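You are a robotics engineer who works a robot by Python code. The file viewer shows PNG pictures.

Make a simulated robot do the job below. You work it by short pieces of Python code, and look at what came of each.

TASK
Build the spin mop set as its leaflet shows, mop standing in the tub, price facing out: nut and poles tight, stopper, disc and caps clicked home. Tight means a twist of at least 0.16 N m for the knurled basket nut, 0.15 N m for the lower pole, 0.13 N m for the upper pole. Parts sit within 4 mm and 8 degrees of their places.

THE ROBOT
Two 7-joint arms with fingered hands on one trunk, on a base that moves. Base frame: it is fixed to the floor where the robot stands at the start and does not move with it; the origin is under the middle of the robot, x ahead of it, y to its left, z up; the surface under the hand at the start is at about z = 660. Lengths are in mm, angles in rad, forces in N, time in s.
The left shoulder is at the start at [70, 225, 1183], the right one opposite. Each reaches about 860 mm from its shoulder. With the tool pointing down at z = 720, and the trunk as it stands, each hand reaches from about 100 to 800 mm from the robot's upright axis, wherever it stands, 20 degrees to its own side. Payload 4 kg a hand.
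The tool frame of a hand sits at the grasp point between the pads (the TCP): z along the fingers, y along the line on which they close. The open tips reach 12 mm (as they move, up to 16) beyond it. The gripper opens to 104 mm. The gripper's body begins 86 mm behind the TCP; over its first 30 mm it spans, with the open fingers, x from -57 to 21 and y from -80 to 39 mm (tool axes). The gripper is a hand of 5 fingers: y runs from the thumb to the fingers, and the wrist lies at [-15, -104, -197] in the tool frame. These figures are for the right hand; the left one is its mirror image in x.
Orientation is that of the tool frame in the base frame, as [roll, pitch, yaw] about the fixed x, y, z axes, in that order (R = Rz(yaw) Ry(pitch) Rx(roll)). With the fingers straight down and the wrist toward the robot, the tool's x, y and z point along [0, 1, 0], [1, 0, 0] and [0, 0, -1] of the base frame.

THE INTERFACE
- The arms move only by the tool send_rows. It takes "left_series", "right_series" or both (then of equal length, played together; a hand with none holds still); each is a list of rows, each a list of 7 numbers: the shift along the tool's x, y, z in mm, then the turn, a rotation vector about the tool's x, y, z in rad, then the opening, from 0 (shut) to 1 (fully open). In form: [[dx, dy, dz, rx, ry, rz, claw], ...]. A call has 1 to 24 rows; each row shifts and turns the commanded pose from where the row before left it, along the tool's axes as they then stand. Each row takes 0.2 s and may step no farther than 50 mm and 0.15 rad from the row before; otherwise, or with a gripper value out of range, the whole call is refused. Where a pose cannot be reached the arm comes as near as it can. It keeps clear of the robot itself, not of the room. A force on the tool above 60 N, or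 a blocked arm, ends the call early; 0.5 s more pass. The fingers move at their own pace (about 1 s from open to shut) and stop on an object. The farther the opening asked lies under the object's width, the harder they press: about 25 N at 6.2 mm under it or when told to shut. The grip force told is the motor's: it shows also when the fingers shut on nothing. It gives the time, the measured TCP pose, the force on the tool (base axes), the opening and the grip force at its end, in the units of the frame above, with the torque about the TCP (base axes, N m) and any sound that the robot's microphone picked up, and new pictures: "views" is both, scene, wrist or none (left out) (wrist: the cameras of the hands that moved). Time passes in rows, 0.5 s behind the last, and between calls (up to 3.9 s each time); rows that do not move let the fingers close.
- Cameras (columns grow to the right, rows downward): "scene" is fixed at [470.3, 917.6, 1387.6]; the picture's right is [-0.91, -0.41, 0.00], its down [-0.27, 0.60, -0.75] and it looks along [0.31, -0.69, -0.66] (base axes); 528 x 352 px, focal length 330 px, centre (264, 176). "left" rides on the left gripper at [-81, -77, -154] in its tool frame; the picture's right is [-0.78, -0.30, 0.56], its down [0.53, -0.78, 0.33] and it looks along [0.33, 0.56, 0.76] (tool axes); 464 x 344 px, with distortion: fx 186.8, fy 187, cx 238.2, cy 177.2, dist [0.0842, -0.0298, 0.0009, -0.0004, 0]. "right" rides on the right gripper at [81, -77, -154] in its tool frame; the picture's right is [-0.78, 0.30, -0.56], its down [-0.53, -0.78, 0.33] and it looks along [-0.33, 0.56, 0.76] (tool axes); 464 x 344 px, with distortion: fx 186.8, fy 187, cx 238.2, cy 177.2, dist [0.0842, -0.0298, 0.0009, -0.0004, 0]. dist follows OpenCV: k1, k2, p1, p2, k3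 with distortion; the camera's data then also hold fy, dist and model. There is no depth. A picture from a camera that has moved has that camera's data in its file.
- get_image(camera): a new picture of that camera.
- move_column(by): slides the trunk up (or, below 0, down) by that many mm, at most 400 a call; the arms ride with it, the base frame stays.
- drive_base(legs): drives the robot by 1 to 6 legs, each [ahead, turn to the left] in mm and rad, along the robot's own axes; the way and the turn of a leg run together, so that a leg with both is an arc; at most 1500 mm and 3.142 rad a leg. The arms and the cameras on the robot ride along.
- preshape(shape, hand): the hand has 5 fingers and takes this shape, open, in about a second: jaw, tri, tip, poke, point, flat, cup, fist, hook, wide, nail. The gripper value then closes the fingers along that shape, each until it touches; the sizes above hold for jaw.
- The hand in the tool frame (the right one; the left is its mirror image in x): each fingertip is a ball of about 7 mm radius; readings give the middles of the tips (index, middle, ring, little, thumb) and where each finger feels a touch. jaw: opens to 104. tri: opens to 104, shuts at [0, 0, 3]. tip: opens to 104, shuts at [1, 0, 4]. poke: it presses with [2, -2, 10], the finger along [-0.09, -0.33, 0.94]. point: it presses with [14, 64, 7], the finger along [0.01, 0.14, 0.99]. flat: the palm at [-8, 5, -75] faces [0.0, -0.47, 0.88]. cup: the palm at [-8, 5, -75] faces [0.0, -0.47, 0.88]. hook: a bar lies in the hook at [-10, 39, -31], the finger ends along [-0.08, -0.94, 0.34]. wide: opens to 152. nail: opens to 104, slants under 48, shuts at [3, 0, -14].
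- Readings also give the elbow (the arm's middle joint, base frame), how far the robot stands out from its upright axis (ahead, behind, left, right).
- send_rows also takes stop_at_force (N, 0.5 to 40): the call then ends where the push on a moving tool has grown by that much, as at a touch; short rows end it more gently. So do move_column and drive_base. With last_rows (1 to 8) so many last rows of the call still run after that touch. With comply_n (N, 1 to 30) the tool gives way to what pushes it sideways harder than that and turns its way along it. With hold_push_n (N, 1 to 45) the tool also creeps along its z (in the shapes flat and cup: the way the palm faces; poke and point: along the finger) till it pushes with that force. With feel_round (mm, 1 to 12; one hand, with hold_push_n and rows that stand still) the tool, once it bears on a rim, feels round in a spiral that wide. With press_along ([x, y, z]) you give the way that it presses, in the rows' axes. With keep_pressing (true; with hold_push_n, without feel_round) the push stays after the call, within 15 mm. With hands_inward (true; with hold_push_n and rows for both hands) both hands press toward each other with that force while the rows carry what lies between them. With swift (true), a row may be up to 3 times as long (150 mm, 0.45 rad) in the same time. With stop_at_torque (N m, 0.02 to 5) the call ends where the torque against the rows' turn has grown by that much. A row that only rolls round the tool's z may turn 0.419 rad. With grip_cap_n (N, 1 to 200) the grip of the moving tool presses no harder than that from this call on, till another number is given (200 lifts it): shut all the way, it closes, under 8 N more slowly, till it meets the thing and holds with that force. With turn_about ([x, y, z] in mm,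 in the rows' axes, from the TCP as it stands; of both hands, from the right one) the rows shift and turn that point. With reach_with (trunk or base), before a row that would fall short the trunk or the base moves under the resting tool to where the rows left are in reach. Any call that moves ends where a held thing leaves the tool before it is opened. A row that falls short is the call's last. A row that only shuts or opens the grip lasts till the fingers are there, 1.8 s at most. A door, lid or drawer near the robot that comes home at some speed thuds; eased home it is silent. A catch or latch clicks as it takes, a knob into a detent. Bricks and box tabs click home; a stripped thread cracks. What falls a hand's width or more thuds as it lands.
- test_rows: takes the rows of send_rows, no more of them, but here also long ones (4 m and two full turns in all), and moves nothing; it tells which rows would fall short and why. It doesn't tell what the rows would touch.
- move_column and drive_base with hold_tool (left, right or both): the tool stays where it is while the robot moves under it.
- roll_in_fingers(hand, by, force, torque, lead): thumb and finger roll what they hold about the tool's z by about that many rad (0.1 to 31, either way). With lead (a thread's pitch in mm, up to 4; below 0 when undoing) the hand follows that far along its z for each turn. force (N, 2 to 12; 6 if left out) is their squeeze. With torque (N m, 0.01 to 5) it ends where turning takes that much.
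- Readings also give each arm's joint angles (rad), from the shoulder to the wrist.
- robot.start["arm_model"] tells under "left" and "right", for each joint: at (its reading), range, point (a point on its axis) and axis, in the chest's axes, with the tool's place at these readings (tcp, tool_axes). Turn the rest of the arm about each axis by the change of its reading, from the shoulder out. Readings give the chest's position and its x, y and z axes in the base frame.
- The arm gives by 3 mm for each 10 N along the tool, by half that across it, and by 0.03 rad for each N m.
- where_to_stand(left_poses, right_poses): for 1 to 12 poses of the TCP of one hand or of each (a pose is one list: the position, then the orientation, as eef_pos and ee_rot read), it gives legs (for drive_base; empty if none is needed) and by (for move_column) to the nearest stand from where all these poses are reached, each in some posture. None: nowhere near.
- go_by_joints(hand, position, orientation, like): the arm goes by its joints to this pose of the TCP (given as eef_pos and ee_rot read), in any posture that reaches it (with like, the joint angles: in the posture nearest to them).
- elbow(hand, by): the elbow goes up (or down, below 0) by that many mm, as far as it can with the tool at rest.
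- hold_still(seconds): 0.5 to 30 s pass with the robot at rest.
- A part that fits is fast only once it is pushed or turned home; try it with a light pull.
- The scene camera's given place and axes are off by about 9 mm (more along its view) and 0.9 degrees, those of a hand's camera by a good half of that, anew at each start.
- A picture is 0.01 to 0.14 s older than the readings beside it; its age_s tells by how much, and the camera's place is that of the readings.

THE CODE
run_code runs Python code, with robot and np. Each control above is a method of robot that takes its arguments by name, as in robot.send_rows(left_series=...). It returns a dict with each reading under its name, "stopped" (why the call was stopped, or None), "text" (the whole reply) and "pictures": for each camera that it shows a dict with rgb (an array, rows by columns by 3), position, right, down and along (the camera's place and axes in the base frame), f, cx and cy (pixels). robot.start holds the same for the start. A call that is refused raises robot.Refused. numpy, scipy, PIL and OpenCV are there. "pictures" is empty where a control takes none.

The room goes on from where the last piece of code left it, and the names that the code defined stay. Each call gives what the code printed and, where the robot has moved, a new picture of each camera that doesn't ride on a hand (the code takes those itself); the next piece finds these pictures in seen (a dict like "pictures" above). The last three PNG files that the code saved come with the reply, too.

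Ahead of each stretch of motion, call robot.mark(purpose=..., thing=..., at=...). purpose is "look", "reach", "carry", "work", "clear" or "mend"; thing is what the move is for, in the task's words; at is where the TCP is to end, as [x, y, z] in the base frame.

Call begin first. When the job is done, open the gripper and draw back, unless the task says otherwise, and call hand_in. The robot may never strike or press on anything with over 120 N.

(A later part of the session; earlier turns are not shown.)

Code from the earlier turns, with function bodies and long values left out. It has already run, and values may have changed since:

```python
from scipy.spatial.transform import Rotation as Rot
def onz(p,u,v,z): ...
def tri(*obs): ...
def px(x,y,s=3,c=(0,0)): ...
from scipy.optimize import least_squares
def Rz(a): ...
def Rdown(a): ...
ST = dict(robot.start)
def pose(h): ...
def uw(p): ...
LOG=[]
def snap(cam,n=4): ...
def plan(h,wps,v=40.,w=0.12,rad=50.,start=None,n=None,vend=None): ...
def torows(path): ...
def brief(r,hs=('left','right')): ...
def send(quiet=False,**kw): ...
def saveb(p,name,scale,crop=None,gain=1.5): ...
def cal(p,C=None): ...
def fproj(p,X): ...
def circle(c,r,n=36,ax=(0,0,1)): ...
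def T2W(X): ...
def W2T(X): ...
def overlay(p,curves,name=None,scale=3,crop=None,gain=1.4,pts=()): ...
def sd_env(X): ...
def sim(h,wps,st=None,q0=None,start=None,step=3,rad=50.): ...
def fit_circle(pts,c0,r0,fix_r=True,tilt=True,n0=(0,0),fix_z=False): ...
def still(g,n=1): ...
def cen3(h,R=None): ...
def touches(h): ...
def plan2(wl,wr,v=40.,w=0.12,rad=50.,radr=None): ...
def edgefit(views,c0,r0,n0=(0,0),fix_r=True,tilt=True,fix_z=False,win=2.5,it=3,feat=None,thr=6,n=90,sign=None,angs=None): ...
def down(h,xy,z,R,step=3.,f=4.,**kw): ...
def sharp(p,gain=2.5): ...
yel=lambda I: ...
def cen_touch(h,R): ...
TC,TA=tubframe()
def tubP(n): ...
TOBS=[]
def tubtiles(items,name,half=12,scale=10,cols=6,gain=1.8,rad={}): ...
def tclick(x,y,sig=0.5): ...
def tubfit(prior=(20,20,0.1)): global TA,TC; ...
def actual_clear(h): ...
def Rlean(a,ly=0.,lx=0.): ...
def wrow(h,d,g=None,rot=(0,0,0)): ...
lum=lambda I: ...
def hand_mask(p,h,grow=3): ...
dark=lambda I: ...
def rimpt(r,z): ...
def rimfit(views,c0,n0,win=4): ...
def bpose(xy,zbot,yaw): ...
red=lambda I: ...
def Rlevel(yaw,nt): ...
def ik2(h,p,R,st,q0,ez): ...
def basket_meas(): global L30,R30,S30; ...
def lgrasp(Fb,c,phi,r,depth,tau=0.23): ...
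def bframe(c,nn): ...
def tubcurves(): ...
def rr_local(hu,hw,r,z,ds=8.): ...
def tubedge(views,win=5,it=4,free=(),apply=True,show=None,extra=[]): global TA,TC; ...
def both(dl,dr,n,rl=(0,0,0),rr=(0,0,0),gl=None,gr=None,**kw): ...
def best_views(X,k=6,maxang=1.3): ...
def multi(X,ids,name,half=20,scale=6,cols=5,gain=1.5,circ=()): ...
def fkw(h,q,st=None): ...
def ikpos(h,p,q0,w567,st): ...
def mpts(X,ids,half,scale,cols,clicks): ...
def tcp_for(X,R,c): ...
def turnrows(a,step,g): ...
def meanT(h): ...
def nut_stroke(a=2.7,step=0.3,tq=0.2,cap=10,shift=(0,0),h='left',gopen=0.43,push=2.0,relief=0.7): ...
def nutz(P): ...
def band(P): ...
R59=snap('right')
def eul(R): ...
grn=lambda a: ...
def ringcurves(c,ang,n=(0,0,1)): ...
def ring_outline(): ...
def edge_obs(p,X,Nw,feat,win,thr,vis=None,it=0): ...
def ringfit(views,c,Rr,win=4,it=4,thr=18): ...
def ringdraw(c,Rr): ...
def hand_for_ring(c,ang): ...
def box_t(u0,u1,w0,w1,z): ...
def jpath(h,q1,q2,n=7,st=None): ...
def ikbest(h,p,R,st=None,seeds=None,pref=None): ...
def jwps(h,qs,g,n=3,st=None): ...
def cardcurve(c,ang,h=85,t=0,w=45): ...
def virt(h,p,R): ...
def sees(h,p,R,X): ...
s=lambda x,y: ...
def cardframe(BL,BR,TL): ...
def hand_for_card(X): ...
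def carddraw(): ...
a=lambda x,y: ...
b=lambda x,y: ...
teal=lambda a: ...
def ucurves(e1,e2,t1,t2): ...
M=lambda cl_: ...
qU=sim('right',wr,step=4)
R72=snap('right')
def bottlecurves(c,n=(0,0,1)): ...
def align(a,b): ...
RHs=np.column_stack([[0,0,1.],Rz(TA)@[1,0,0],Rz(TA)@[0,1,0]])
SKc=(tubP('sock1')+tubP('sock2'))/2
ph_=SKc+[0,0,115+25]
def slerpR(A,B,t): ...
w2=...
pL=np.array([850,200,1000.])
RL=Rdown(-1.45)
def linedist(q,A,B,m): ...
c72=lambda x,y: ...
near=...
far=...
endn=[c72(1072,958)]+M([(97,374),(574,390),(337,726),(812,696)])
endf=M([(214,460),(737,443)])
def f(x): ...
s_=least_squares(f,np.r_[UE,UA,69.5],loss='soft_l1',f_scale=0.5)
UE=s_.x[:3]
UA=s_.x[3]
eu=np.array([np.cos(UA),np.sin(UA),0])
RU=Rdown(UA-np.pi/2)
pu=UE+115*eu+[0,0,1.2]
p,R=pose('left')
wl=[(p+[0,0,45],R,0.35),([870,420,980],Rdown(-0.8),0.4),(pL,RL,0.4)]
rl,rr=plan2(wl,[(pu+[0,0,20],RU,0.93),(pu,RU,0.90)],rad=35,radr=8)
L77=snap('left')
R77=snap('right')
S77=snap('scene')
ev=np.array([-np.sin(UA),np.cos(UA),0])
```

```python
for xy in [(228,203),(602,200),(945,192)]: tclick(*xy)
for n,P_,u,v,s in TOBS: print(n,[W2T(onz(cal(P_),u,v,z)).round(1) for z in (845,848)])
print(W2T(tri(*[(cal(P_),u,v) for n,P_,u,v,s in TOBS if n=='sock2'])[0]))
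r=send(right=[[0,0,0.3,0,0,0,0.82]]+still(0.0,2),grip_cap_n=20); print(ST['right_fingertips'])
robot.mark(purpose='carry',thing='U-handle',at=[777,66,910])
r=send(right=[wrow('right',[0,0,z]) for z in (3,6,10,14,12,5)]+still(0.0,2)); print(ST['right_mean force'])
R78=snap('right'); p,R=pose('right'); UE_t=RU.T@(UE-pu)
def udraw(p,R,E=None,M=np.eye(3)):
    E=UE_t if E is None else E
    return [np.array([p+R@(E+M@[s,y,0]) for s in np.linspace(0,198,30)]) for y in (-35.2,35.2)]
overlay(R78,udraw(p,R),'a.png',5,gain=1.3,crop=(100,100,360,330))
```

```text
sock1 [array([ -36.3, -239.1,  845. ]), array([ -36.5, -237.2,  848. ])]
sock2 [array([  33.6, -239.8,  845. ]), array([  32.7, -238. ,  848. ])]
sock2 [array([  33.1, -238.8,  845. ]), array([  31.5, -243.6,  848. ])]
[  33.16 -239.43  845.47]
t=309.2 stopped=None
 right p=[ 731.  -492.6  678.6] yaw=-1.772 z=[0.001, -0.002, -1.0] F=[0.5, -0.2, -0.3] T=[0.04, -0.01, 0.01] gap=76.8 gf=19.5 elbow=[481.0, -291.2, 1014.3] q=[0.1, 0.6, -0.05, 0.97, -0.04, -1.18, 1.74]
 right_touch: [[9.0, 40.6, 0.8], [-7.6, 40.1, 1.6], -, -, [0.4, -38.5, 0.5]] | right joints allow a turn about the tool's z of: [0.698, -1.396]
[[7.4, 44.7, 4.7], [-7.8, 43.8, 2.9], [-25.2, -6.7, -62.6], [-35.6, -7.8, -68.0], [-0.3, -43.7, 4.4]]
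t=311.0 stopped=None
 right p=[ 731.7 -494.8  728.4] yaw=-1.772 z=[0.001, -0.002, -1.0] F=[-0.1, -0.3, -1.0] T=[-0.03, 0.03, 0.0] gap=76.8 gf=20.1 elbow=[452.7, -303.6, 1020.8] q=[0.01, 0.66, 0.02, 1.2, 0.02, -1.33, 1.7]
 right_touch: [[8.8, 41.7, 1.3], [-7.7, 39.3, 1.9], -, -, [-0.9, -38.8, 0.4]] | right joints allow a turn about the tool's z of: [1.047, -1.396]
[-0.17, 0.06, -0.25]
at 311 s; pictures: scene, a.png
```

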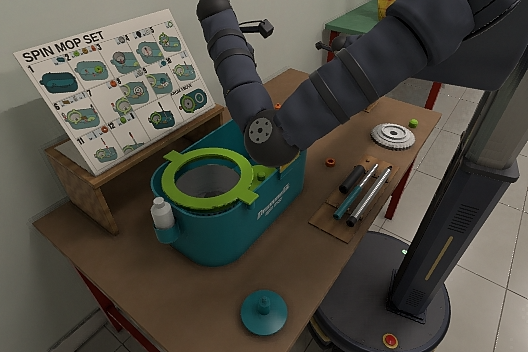

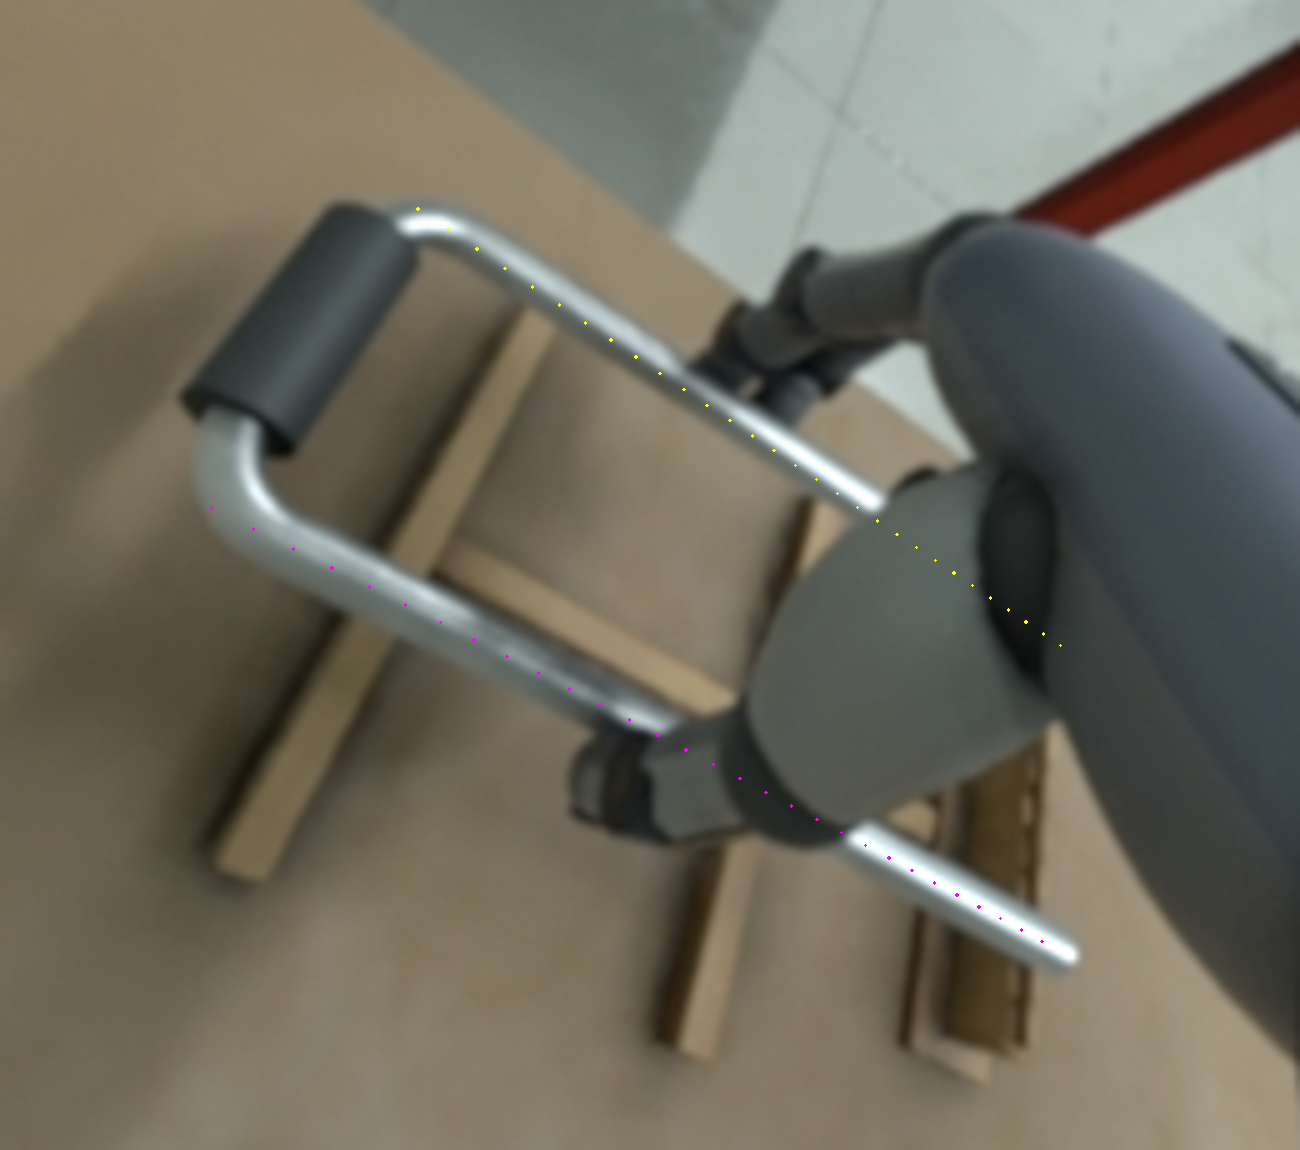

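```python
print(brief.__doc__ if brief.__doc__ else '')
print(pose('right')); print(pose('left')); print(RHs, ph_, UE_t); print(w2)
```

```text
(array([ 731.7, -494.8,  728.4]), array([[ 0.98, -0.2 ,  0.  ],
       [-0.2 , -0.98, -0.  ],
       [ 0.  ,  0.  , -1.  ]]))
(array([851.9, 200.2, 999.7]), array([[ 0.99,  0.12, -0.  ],
       [ 0.12, -0.99,  0.  ],
       [-0.  , -0.  , -1.  ]]))
[[ 0.    0.98  0.2 ]
 [ 0.   -0.2   0.98]
 [ 1.    0.    0.  ]] [778.09  66.01 985.21] [-115.     0.     1.2]
[(array([ 731.49, -494.81,  748.5 ]), array([[ 0.98, -0.2 ,  0.  ],
       [-0.2 , -0.98,  0.  ],
       [ 0.  ,  0.  , -1.  ]]), 0), ([790, -430, 860], array([[ 0.94,  0.14,  0.31],
       [ 0.05, -0.96,  0.28],
       [ 0.33, -0.24, -0.91]]), 0), ([830, -220, 960], array([[ 0.52,  0.72,  0.46],
       [ 0.2 , -0.63,  0.75],
       [ 0.83, -0.3 , -0.47]]), 0), (array([ 778.09,   -3.99, 1000.21]), array([[ 0.  ,  0.98,  0.2 ],
       [ 0.  , -0.2 ,  0.98],
       [ 1.  ,  0.  ,  0.  ]]), 0), (array([778.09,  66.01, 985.21]), array([[ 0.  ,  0.98,  0.2 ],
       [ 0.  , -0.2 ,  0.98],
       [ 1.  ,  0.  ,  0.  ]]), 0), (array([778.09,  66.01, 905.21]), array([[ 0.  ,  0.98,  0.2 ],
       [ 0.  , -0.2 ,  0.98],
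       [ 1.  ,  0.  ,  0.  ]]), 0)]
at 311 s; pictures: none, as the robot has not moved
```

```python
S=snap('scene'); saveb(S,'s.png',3,gain=1.2)
Rr=snap('right'); p,R=pose('right'); overlay(Rr,udraw(p,R),'r.png',2)
L=snap('left'); saveb(L,'l.png',2)
print(S['id'],Rr['id'],L['id'])
wU=[([735,-490,765],None,0)]+w2[1:5]
sim('right',wU,step=2)
```

```text
168 169 170
[ 732. -495.  728.] e=0 [ 0.02  0.66  0.02  1.19  0.02 -1.33  1.7 ] elb [ 455. -305. 1023.] [(98, 'palm', 'table'), (102, 'palm', 'cstand')]
[ 742. -483.  776.] e=0 [-0.05  0.7   0.08  1.4   0.09 -1.43  1.66] elb [ 437. -317. 1031.] [(142, 'palm', 'cstand'), (145, 'palm', 'table')]
[ 766. -456.  819.] e=0 [-0.16  0.73  0.21  1.59  0.26 -1.36  1.58] elb [ 411. -325. 1040.] [(181, 'palm', 'cstand'), (182, 'palm', 'table')]
[ 788. -424.  859.] e=0 [-0.24  0.73  0.32  1.73  0.44 -1.27  1.48] elb [ 392. -327. 1043.] [(215, 'palm', 'table'), (217, 'palm', 'cstand')]
[ 801. -370.  889.] e=0 [-0.31  0.68  0.39  1.86  0.58 -1.18  1.41] elb [ 371. -317. 1038.] [(235, 'palm', 'table'), (243, 'palm', 'cstand')]
[ 813. -311.  917.] e=0 [-0.36  0.63  0.41  1.96  0.73 -1.06  1.33] elb [ 356. -304. 1032.] [(252, 'palm', 'table'), (273, 'palm', 'cstand')]
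[ 824. -252.  945.] e=0 [-0.37  0.59  0.39  2.02  0.89 -0.93  1.21] elb [ 350. -293. 1024.] [(269, 'palm', 'table'), (308, 'palm', 'cstand')]
[ 822. -189.  966.] e=0 [-0.4   0.53  0.33  2.07  1.06 -0.78  1.05] elb [ 340. -277. 1017.] [(278, 'palm', 'table'), (283, 'palm', 'bottle')]
[ 806. -120.  979.] e=0 [-0.43  0.46  0.24  2.09  1.3  -0.64  0.76] elb [ 325. -255. 1009.] [(239, 'palm', 'bottle'), (249, 'palm', 'tub')]
[790. -52. 991.] e=0 [-0.42  0.33  0.15  2.07  1.57 -0.64  0.38] elb [ 322. -214.  991.] [(195, 'palm', 'tub'), (205, 'palm', 'bottle')]
[778.  24. 994.] e=0 [-0.39  0.18  0.03  2.04  1.66 -0.67  0.12] elb [ 326. -164.  975.] [(137, 'palm', 'tub'), (178, 'palm', 'bottle')]
[778.  66. 985.] e=0 [-0.38  0.12 -0.07  2.02  1.57 -0.61  0.11] elb [ 328. -140.  971.] [(105, 'palm', 'tub'), (163, 'palm', 'bottle')]
at 311 s; pictures: s.png, r.png, l.png
```

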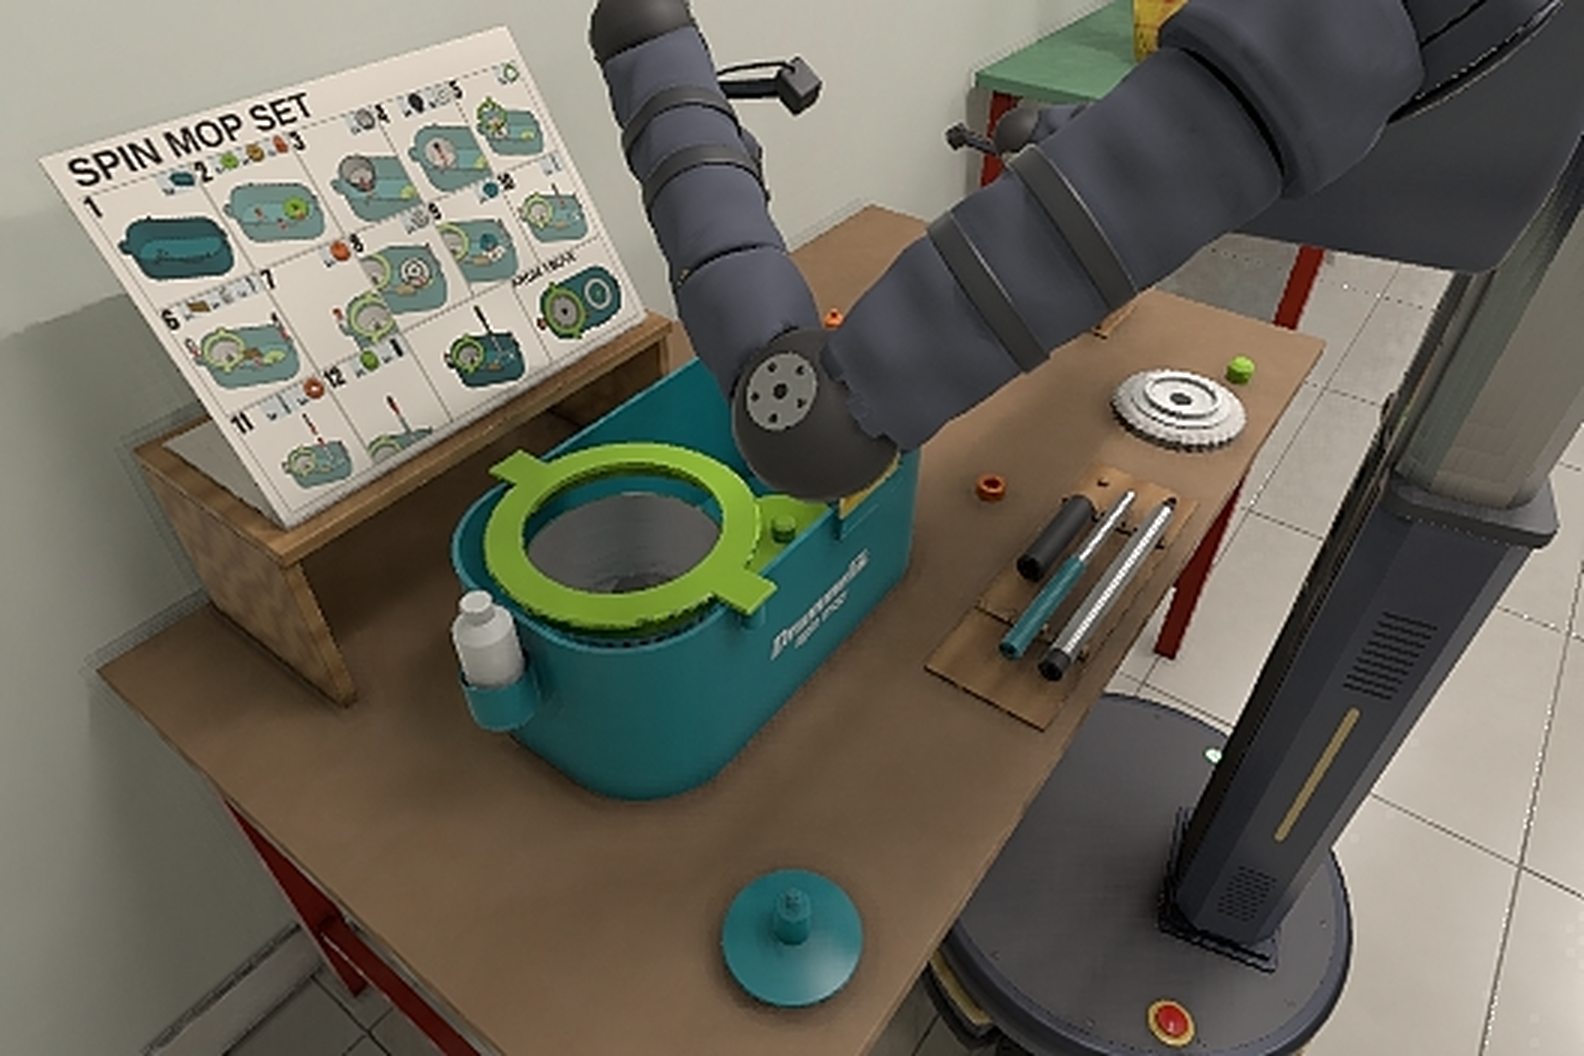

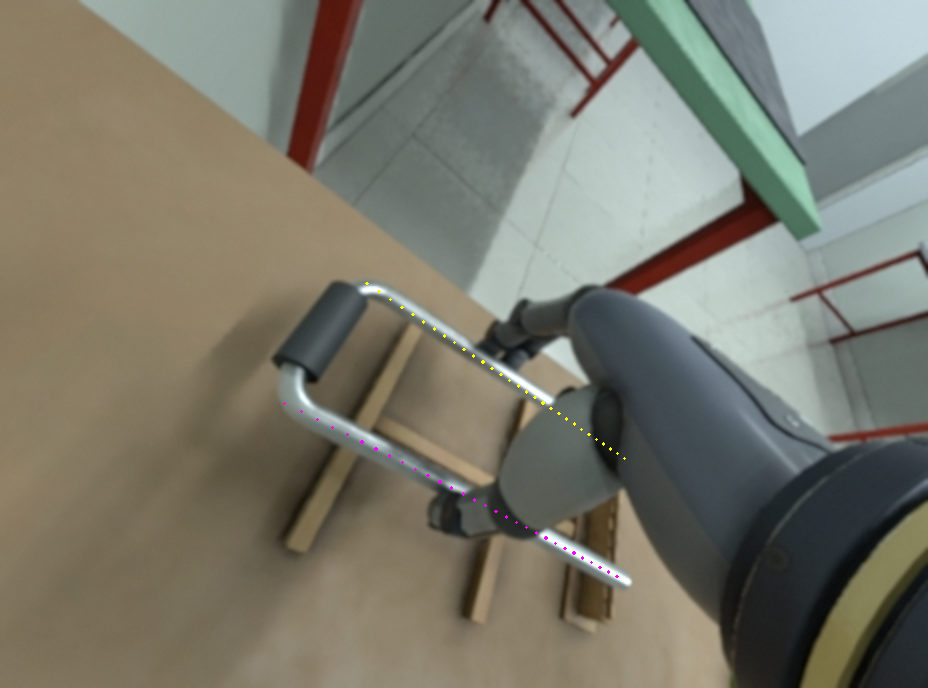

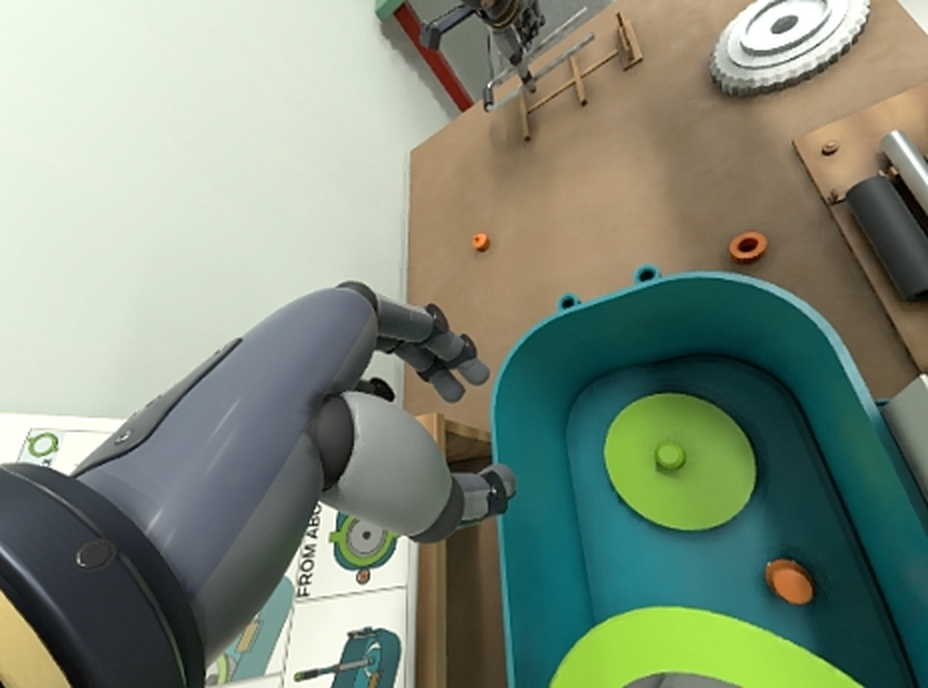

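```python
robot.mark(purpose='carry',thing='U-handle',at=[float(v) for v in ph_-[0,0,75]])
rows=torows(plan('right',wU,v=40,w=0.12))+still(0,2)
r=send(right=rows)
Rr=snap('right'); p,R=pose('right'); 
L=snap('left'); 
socks=[circle(T2W([-36.3,-239.1,845]),5.5),circle(T2W([33.6,-239.8,845]),5.5)]
overlay(Rr,udraw(p,R)+socks,'r.png',2); overlay(L,udraw(p,R)+socks,'l.png',2)
print(Rr['id'],L['id'])
```

```text
t=316.0 stopped=None
 right p=[779.7  68.5 985.9] yaw=-0.203 z=[0.202, 0.979, -0.001] F=[0.1, 0.3, -1.4] T=[-0.01, 0.02, 0.03] gap=77.6 gf=19.8 elbow=[332.6, -167.1, 972.6] q=[-0.37, 0.21, -0.14, 2.02, 1.62, -0.51, 0.11]
 right_touch: [[8.6, 42.1, 0.5], [-8.5, 39.9, 2.7], -, -, [0.0, -38.3, 0.7]] | right joints allow a turn about the tool's z of: [0.0, -3.142]
171 172
at 316 s; pictures: scene, r.png, l.png
```

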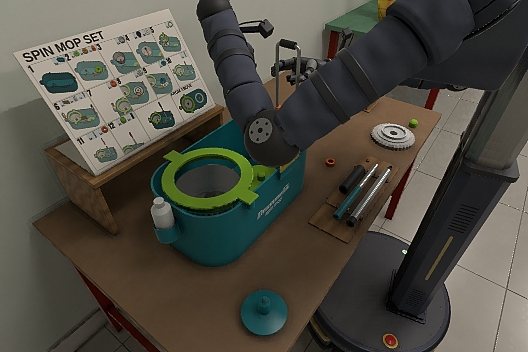

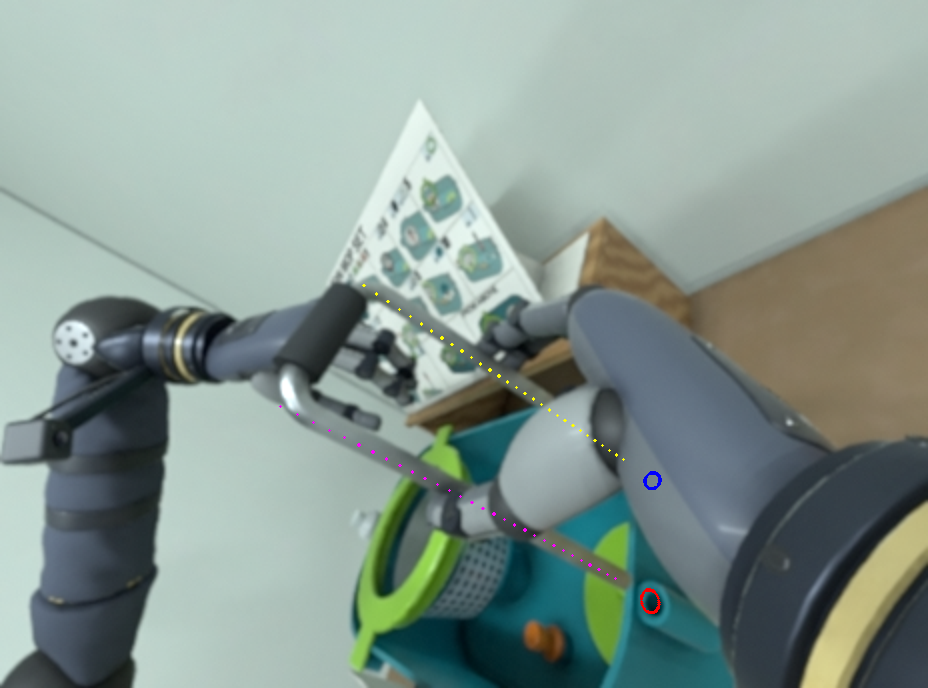

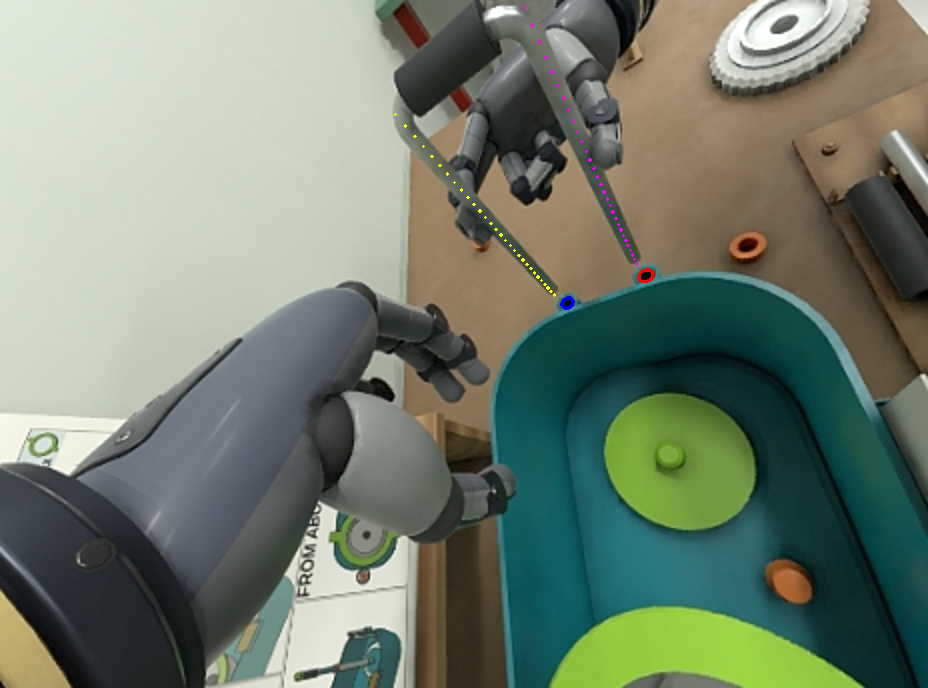

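```python
Rr=snap('right',8); L=snap('left',8); print(Rr['id'],L['id'])
saveb(Rr,'r.png',12,crop=(275,255,365,335),gain=1.5)
saveb(L,'l.png',12,crop=(255,100,345,170),gain=1.6)
```

```text
173 174
at 316 s; pictures: r.png, l.png
```

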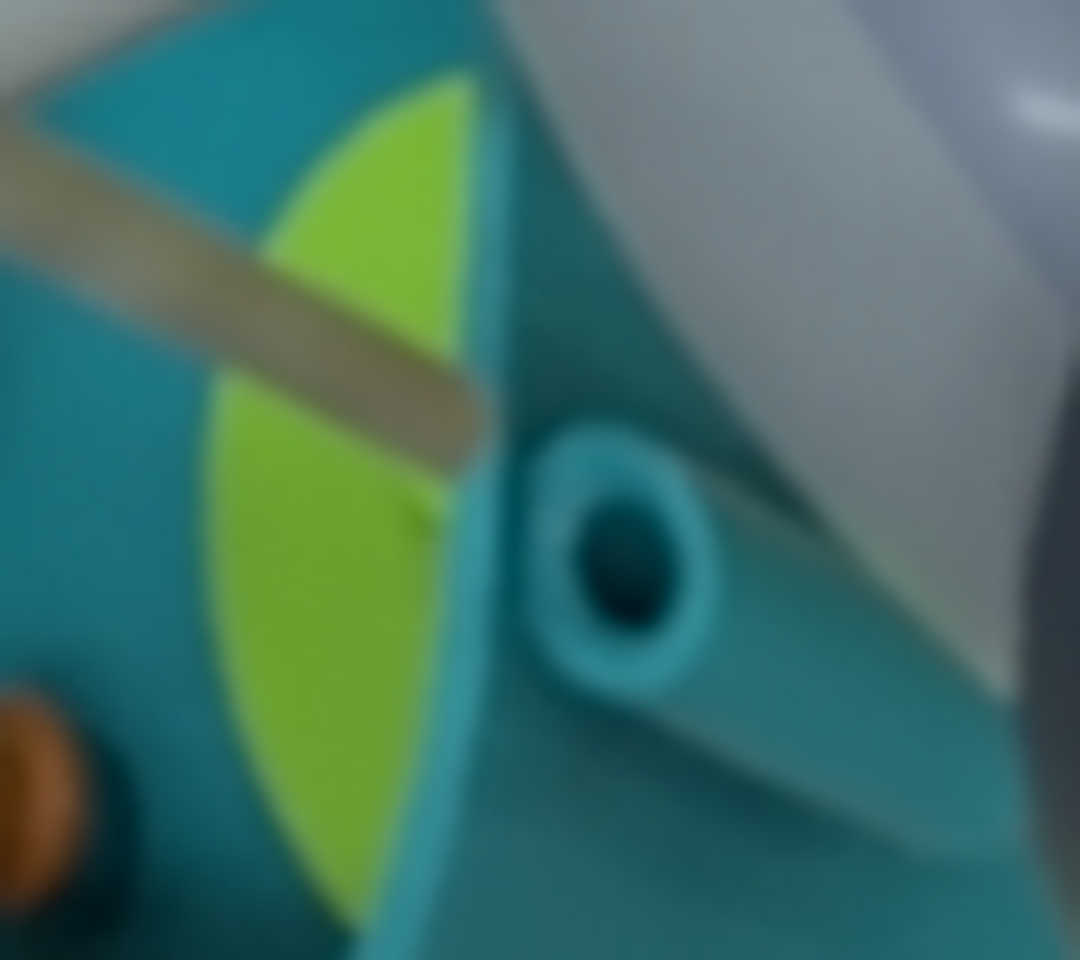

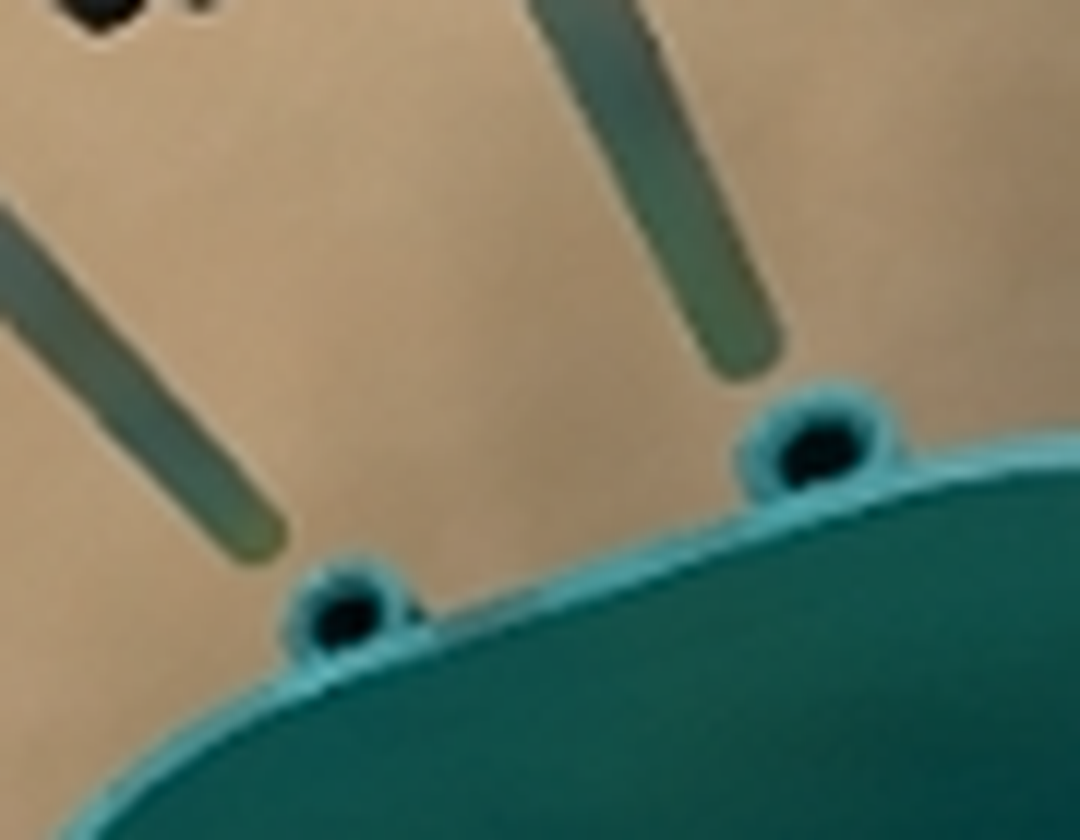

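```python
cr=(275,255); cl=(255,100)
qr,ql=cal(Rr),cal(L)
E1,e=tri((qr,*px(450,418,12,cr)),(ql,*px(740,345,12,cl))); print('leg1',E1,e,W2T(E1))
K1,e=tri((qr,*px(622,560,12,cr)),(ql,*px(820,452,12,cl))); print('sock1',K1,e,W2T(K1))
E2=onz(ql,*px(252,532,12,cl),E1[2]); K2=onz(ql,*px(345,615,12,cl),K1[2])
print('leg2',E2,W2T(E2),'sock2',K2,W2T(K2),np.linalg.norm(E2-E1),np.linalg.norm(K2-K1))
print('d1',W2T(K1)-W2T(E1),'d2',W2T(K2)-W2T(E2))
p,R=pose('right'); print('model ends',[W2T(c[0]) for c in udraw(p,R)])
saveb(Rr,'r.png',5,crop=(120,130,340,330),gain=1.5)
saveb(L,'l.png',6,crop=(180,0,350,170),gain=1.6)
```

```text
leg1 [744.45  70.29 871.51] [0.4 0.4] [ -33.19 -243.05  871.51]
sock1 [741.53  73.81 843.3 ] [0.01 0.01] [ -36.75 -240.19  843.3 ]
leg2 [813.74  55.7  871.51] [  37.62 -243.54  871.51] sock2 [810.62  58.52 843.3 ] [  34.  -241.4  843.3] 70.81045402378166 70.76124468708487
d1 [ -3.56   2.87 -28.21] d2 [ -3.62   2.14 -28.21]
model ends [array([ -33.67, -236.57,  870.96]), array([  36.72, -236.76,  870.84])]
at 316 s; pictures: r.png, l.png
```

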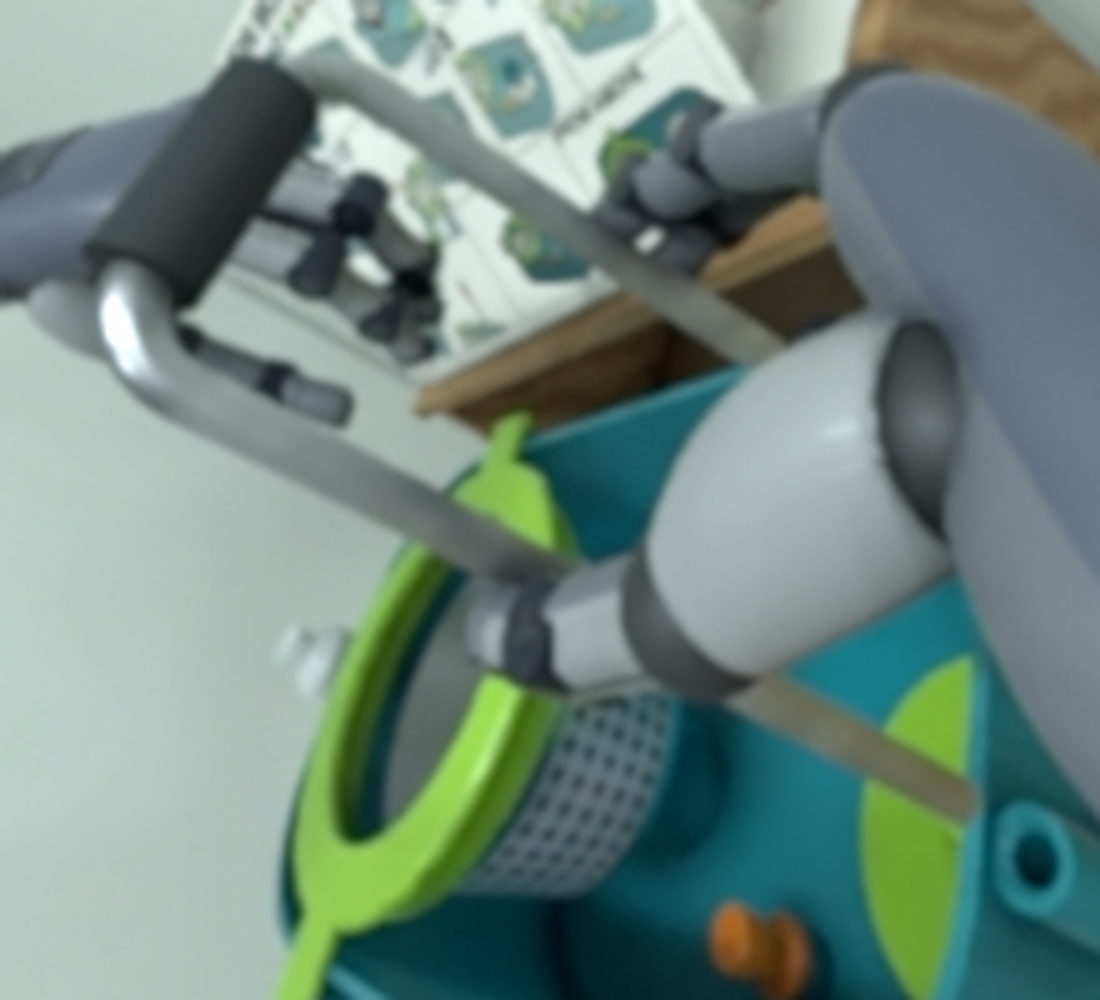

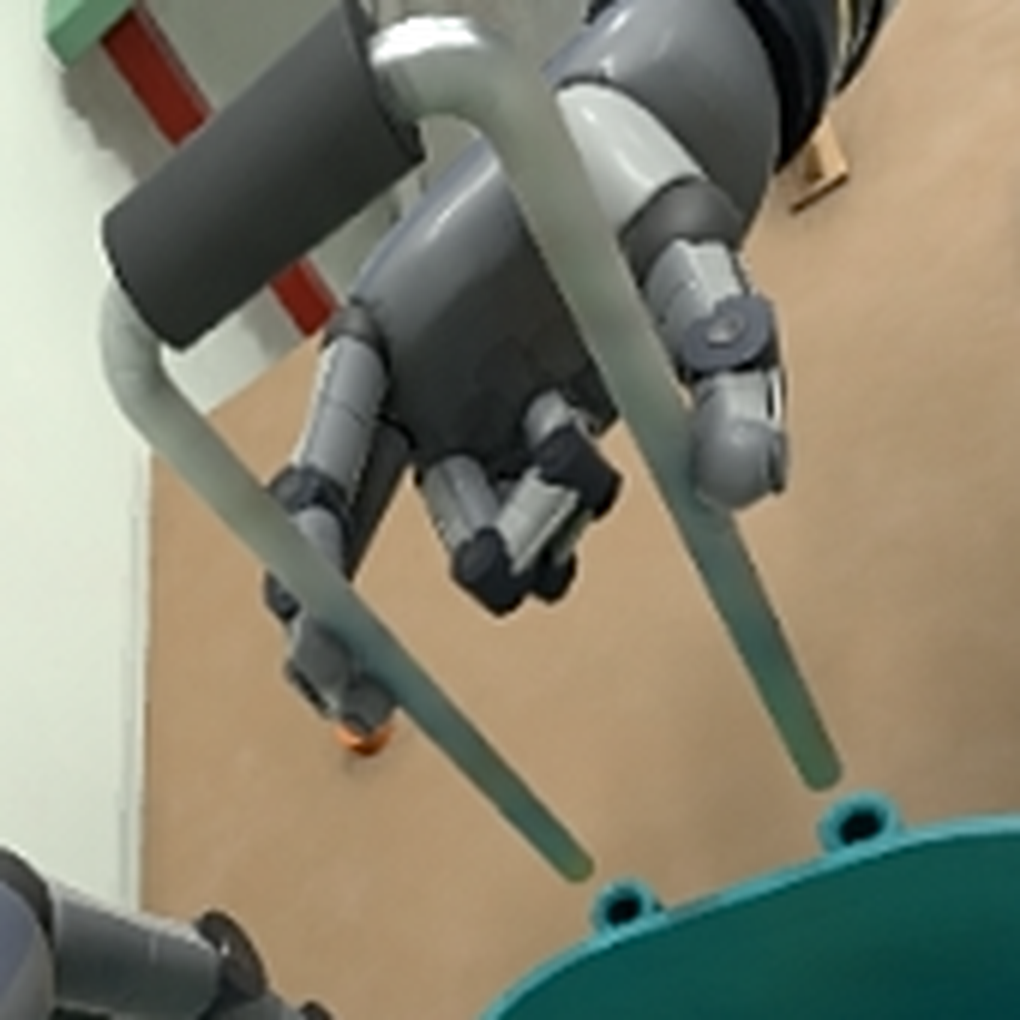

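```python
from scipy.optimize import least_squares
o1=[(qr,px(*m,5,(120,130))) for m in [(300,453),(420,512),(800,718),(950,797)]]+[(ql,px(*m,6,(180,0))) for m in [(546,170),(622,330),(770,660),(820,765)]]
o2=[(qr,px(*m,5,(120,130))) for m in [(440,143),(560,221),(720,324)]]+[(ql,px(*m,6,(180,0))) for m in [(180,440),(260,528),(450,730),(575,865)]]
def U(x):
    M=Rot.from_rotvec(x[3:6]).as_matrix()@RHs
    return [(x[:3]+M@[0,s*x[6]/2,0],M[:,0]) for s in (-1,1)],M
def res(x):
    (a,b),M=U(x); r=[]
    for (A,d),oo in ((a,o1),(b,o2)):
        for q,m in oo: r.append(linedist(q,A-10*d,A+200*d,np.array(m)))
    r+=list(fproj(qr,a[0][None])[0]-px(450,418,12,cr))+list(fproj(ql,a[0][None])[0]-px(740,345,12,cl))+list(fproj(ql,b[0][None])[0]-px(252,532,12,cl))
    return np.array(r+[(x[6]-70)*1.0])
f=least_squares(res,np.r_[(E1+E2)/2,0,0,0,70]); print(f.x,f.fun.round(2))
(a,b),M=U(f.x); print(W2T(a[0]),W2T(b[0]),Rz(-TA)@M[:,0],Rz(-TA)@M[:,1])
print('rot in tub frame',Rz(-TA)@f.x[3:6])
```

```text
[778.52  63.47 871.5   -0.03   0.02   0.    70.67] [ 0.15  0.41 -0.89 -0.61  0.01  0.53 -0.14 -0.13 -0.14 -0.03  0.31 -0.13 -0.25  0.05 -0.21 -0.3   0.06  0.62 -0.26  0.49  0.22  0.67]
[ -33.77 -242.94  871.84] [  36.89 -242.95  871.16] [0.01 0.03 1.  ] [ 1.   -0.   -0.01]
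rot in tub frame [-0.03  0.01  0.  ]
at 316 s; pictures: none, as the robot has not moved
```

```python
p,R=pose('right')
Em=f.x[:3]; Km=(K1+K2)/2
dR=Rz(-0.012)@RHs@M.T
R2=dR@R; p2=Km+[0,0,7]+dR@(p-Em)
print(p,p2,Rot.from_matrix(dR).as_rotvec())
robot.mark(purpose='carry',thing='U-handle',at=[float(v) for v in p2-[0,0,55]])
rows=torows(plan('right',[(p2,R2,0)],v=10,w=0.03))+still(0,1)
r=send(right=rows)
Rr=snap('right',8); L=snap('left',8); print(Rr['id'],L['id'])
saveb(Rr,'r.png',12,crop=(275,255,365,335),gain=1.5)
saveb(L,'l.png',12,crop=(255,100,345,170),gain=1.6)
```

```text
[779.7  68.5 985.9] [775.41  67.62 964.81] [ 0.03 -0.02 -0.01]
t=317.1 stopped=None
 right p=[775.8  65.5 965. ] yaw=-0.219 z=[0.217, 0.976, 0.035] F=[0.3, 0.3, -0.9] T=[-0.01, -0.01, 0.02] gap=77.6 gf=19.7 elbow=[332.0, -170.8, 976.6] q=[-0.38, 0.22, -0.16, 1.93, 1.87, -0.49, -0.16]
 right_touch: [[8.4, 40.7, 1.4], [-8.9, 40.6, 2.9], -, -, [0.4, -38.4, 1.3]] | right joints allow a turn about the tool's z of: [0.0, -2.967]
175 176
at 317 s; pictures: scene, r.png, l.png
```

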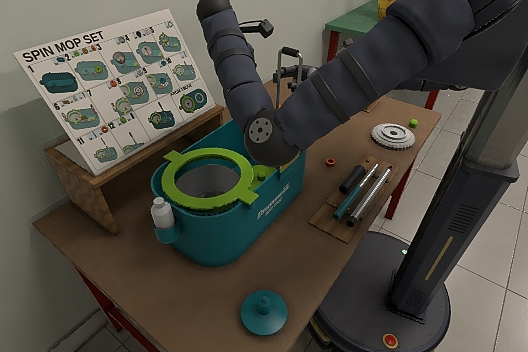

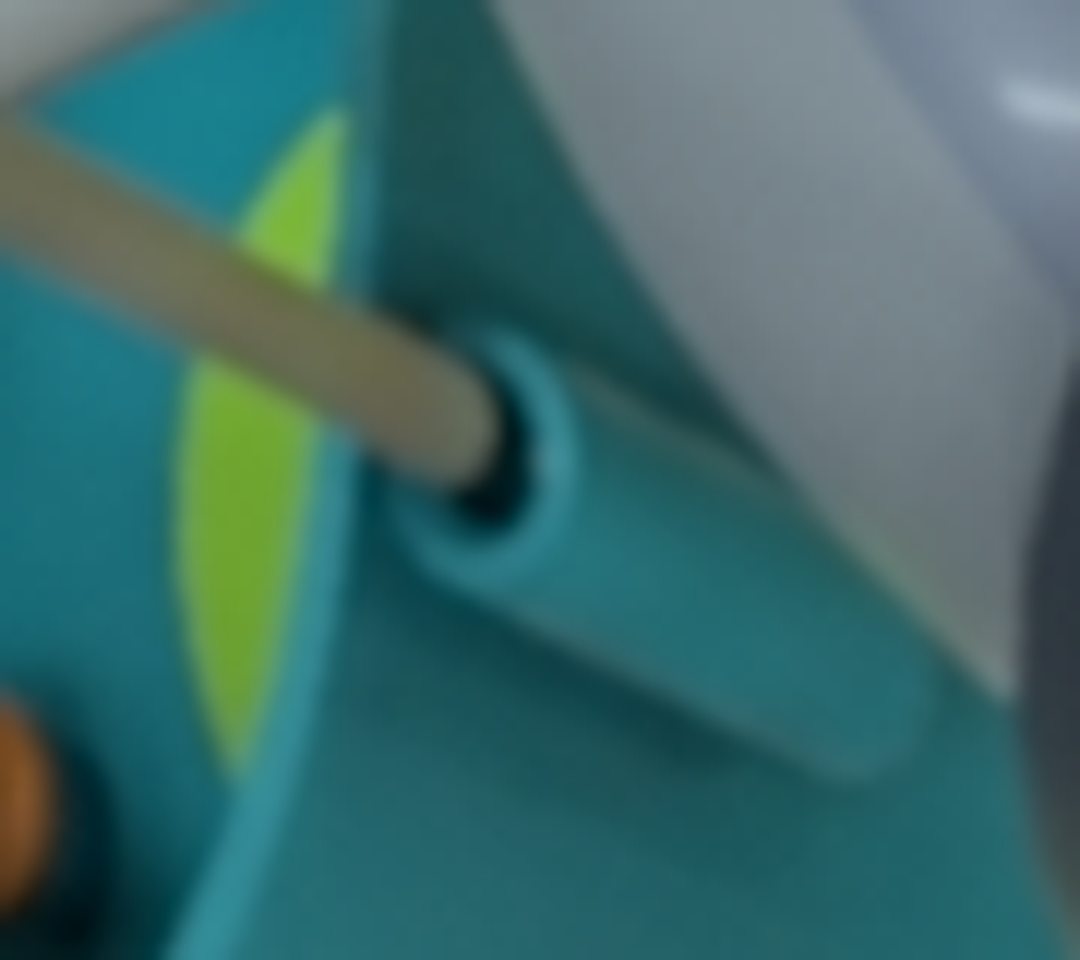

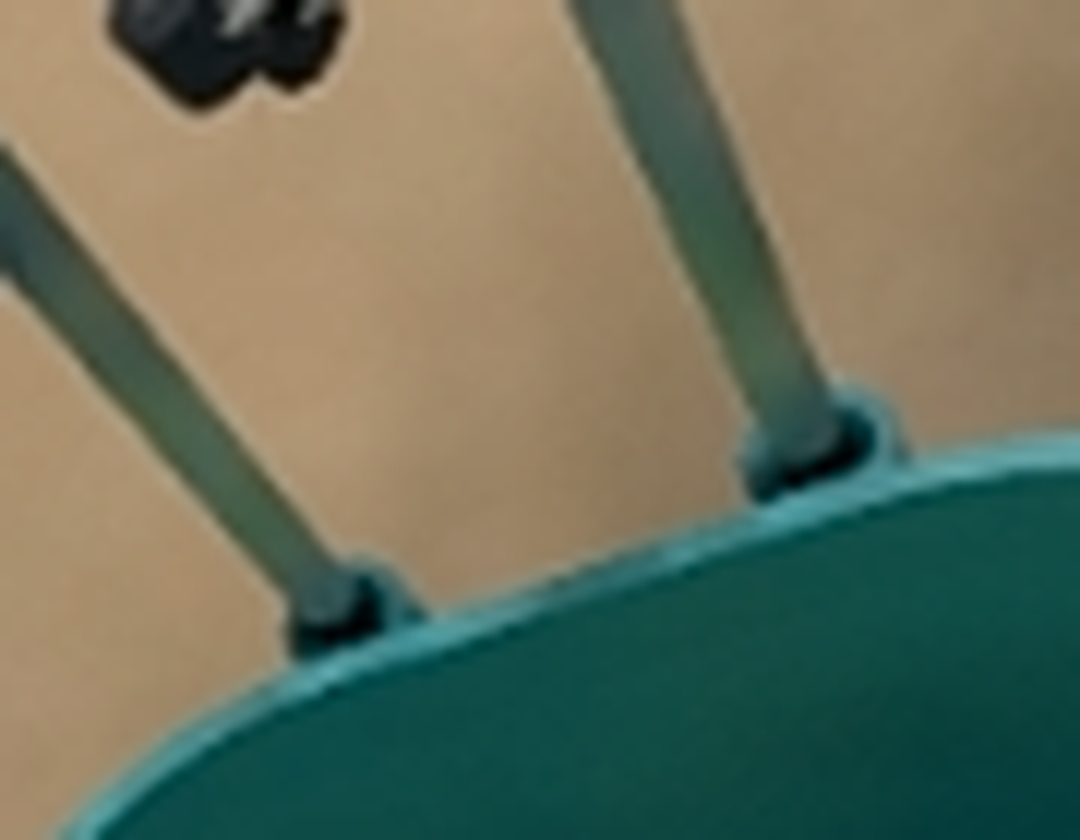

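```python
qr,ql=cal(Rr),cal(L)
E1,e=tri((qr,*px(452,420,12,cr)),(ql,*px(797,430,12,cl))); print('leg1',e,W2T(E1))
K1,e=tri((qr,*px(483,455,12,cr)),(ql,*px(821,453,12,cl))); print('sock1',e,W2T(K1))
E2=onz(ql,*px(323,592,12,cl),E1[2]); K2=onz(ql,*px(346,616,12,cl),K1[2])
d1=K1-E1; d2=K2-E2; print(Rz(-TA)@d1,Rz(-TA)@d2)
d=(d1+d2)/2; d[2]=0
if np.linalg.norm(d)<1.5:
    rows=[wrow('right',d+[0,0,-3],0)]+[wrow('right',[0,0,-3],0)]*4+[wrow('right',[0,0,-4.5],0)]*13
    r=send(right=rows,stop_at_force=3.5)
    print(r['text'][:400])
    Rr=snap('right',4); L=snap('left',4); print(Rr['id'],L['id'])
    saveb(Rr,'r.png',2,gain=1.5); saveb(L,'l.png',6,crop=(180,0,350,170),gain=1.6)
```

```text
leg1 [0.49 0.49] [ -35.48 -240.94  849.75]
sock1 [0.12 0.12] [ -36.86 -239.61  843.99]
[-1.38  1.33 -5.76] [-1.27  2.11 -5.76]
at 317 s; pictures: none, as the robot has not moved
```

```python
rows=[wrow('right',0.8*d+[0,0,-2],0)]+[wrow('right',[0,0,-2.5],0)]*5+[wrow('right',[0,0,-4.5],0)]*13
r=send(right=rows,stop_at_force=3.5)
print(r['text'][:400])
Rr=snap('right',4); L=snap('left',4); print(Rr['id'],L['id'])
saveb(Rr,'r.png',2,gain=1.5); saveb(L,'l.png',6,crop=(180,0,350,170),gain=1.6)
```

```text
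t=320.9 stopped=stopped in row 16 (right hand): the force on the tool changed by as much as was asked; the commanded pose now lies on the row's line, as far along as the tool got
 right p=[777.2  67.3 914. ] yaw=-0.217 z=[0.215, 0.976, 0.035] F=[0.1, 0.2, 2.4] T=[-0.03, -0.01, 0.06] gap=76.6 gf=19.9 elbow=[340.7, -169.1, 971.5] q=[-0.34, 0.22, -0.2, 1.75, 2.14, -0.53, -0.46]
 right_touch: [[7.4, 40.5, 2.0], [-9.1, 39.5, 2.4], -, -, [-0.9, -39.9, -0.3]] | right joints allow a turn about the tool's z of: [3.665, -2.793] | stopped in row 16 (right hand): the force on the tool changed by as much as was asked; the commanded pose now lies on the row's line, as far along as the tool got
time_s: 320.9
left_eef_pos: [849.5, 200.7, 999.0]
left_ee_rot: [-3.137, 0.0, 0.122]
left_contact_force: [-0.3, -0.5, 0.0]
left_wrist_torque: [0.03, 0.0, 0.03]
left_finger_gap: 39.9
left_grasp_force: 0.1
left_shape: tri
left_fingertips: [[-8.6, 28.0, 3.6], [9.1, 28.2, 3.7], [24.7, -7.3, -55.1], [35.9, -8.1, -62.6], [0.0, -27.9, 3.5]]
left_joint angles: [0.749, 0.506, -0.691, 1.78, 1.272, -1.484, -0
177 178
at 321 s; pictures: scene, r.png, l.png
```

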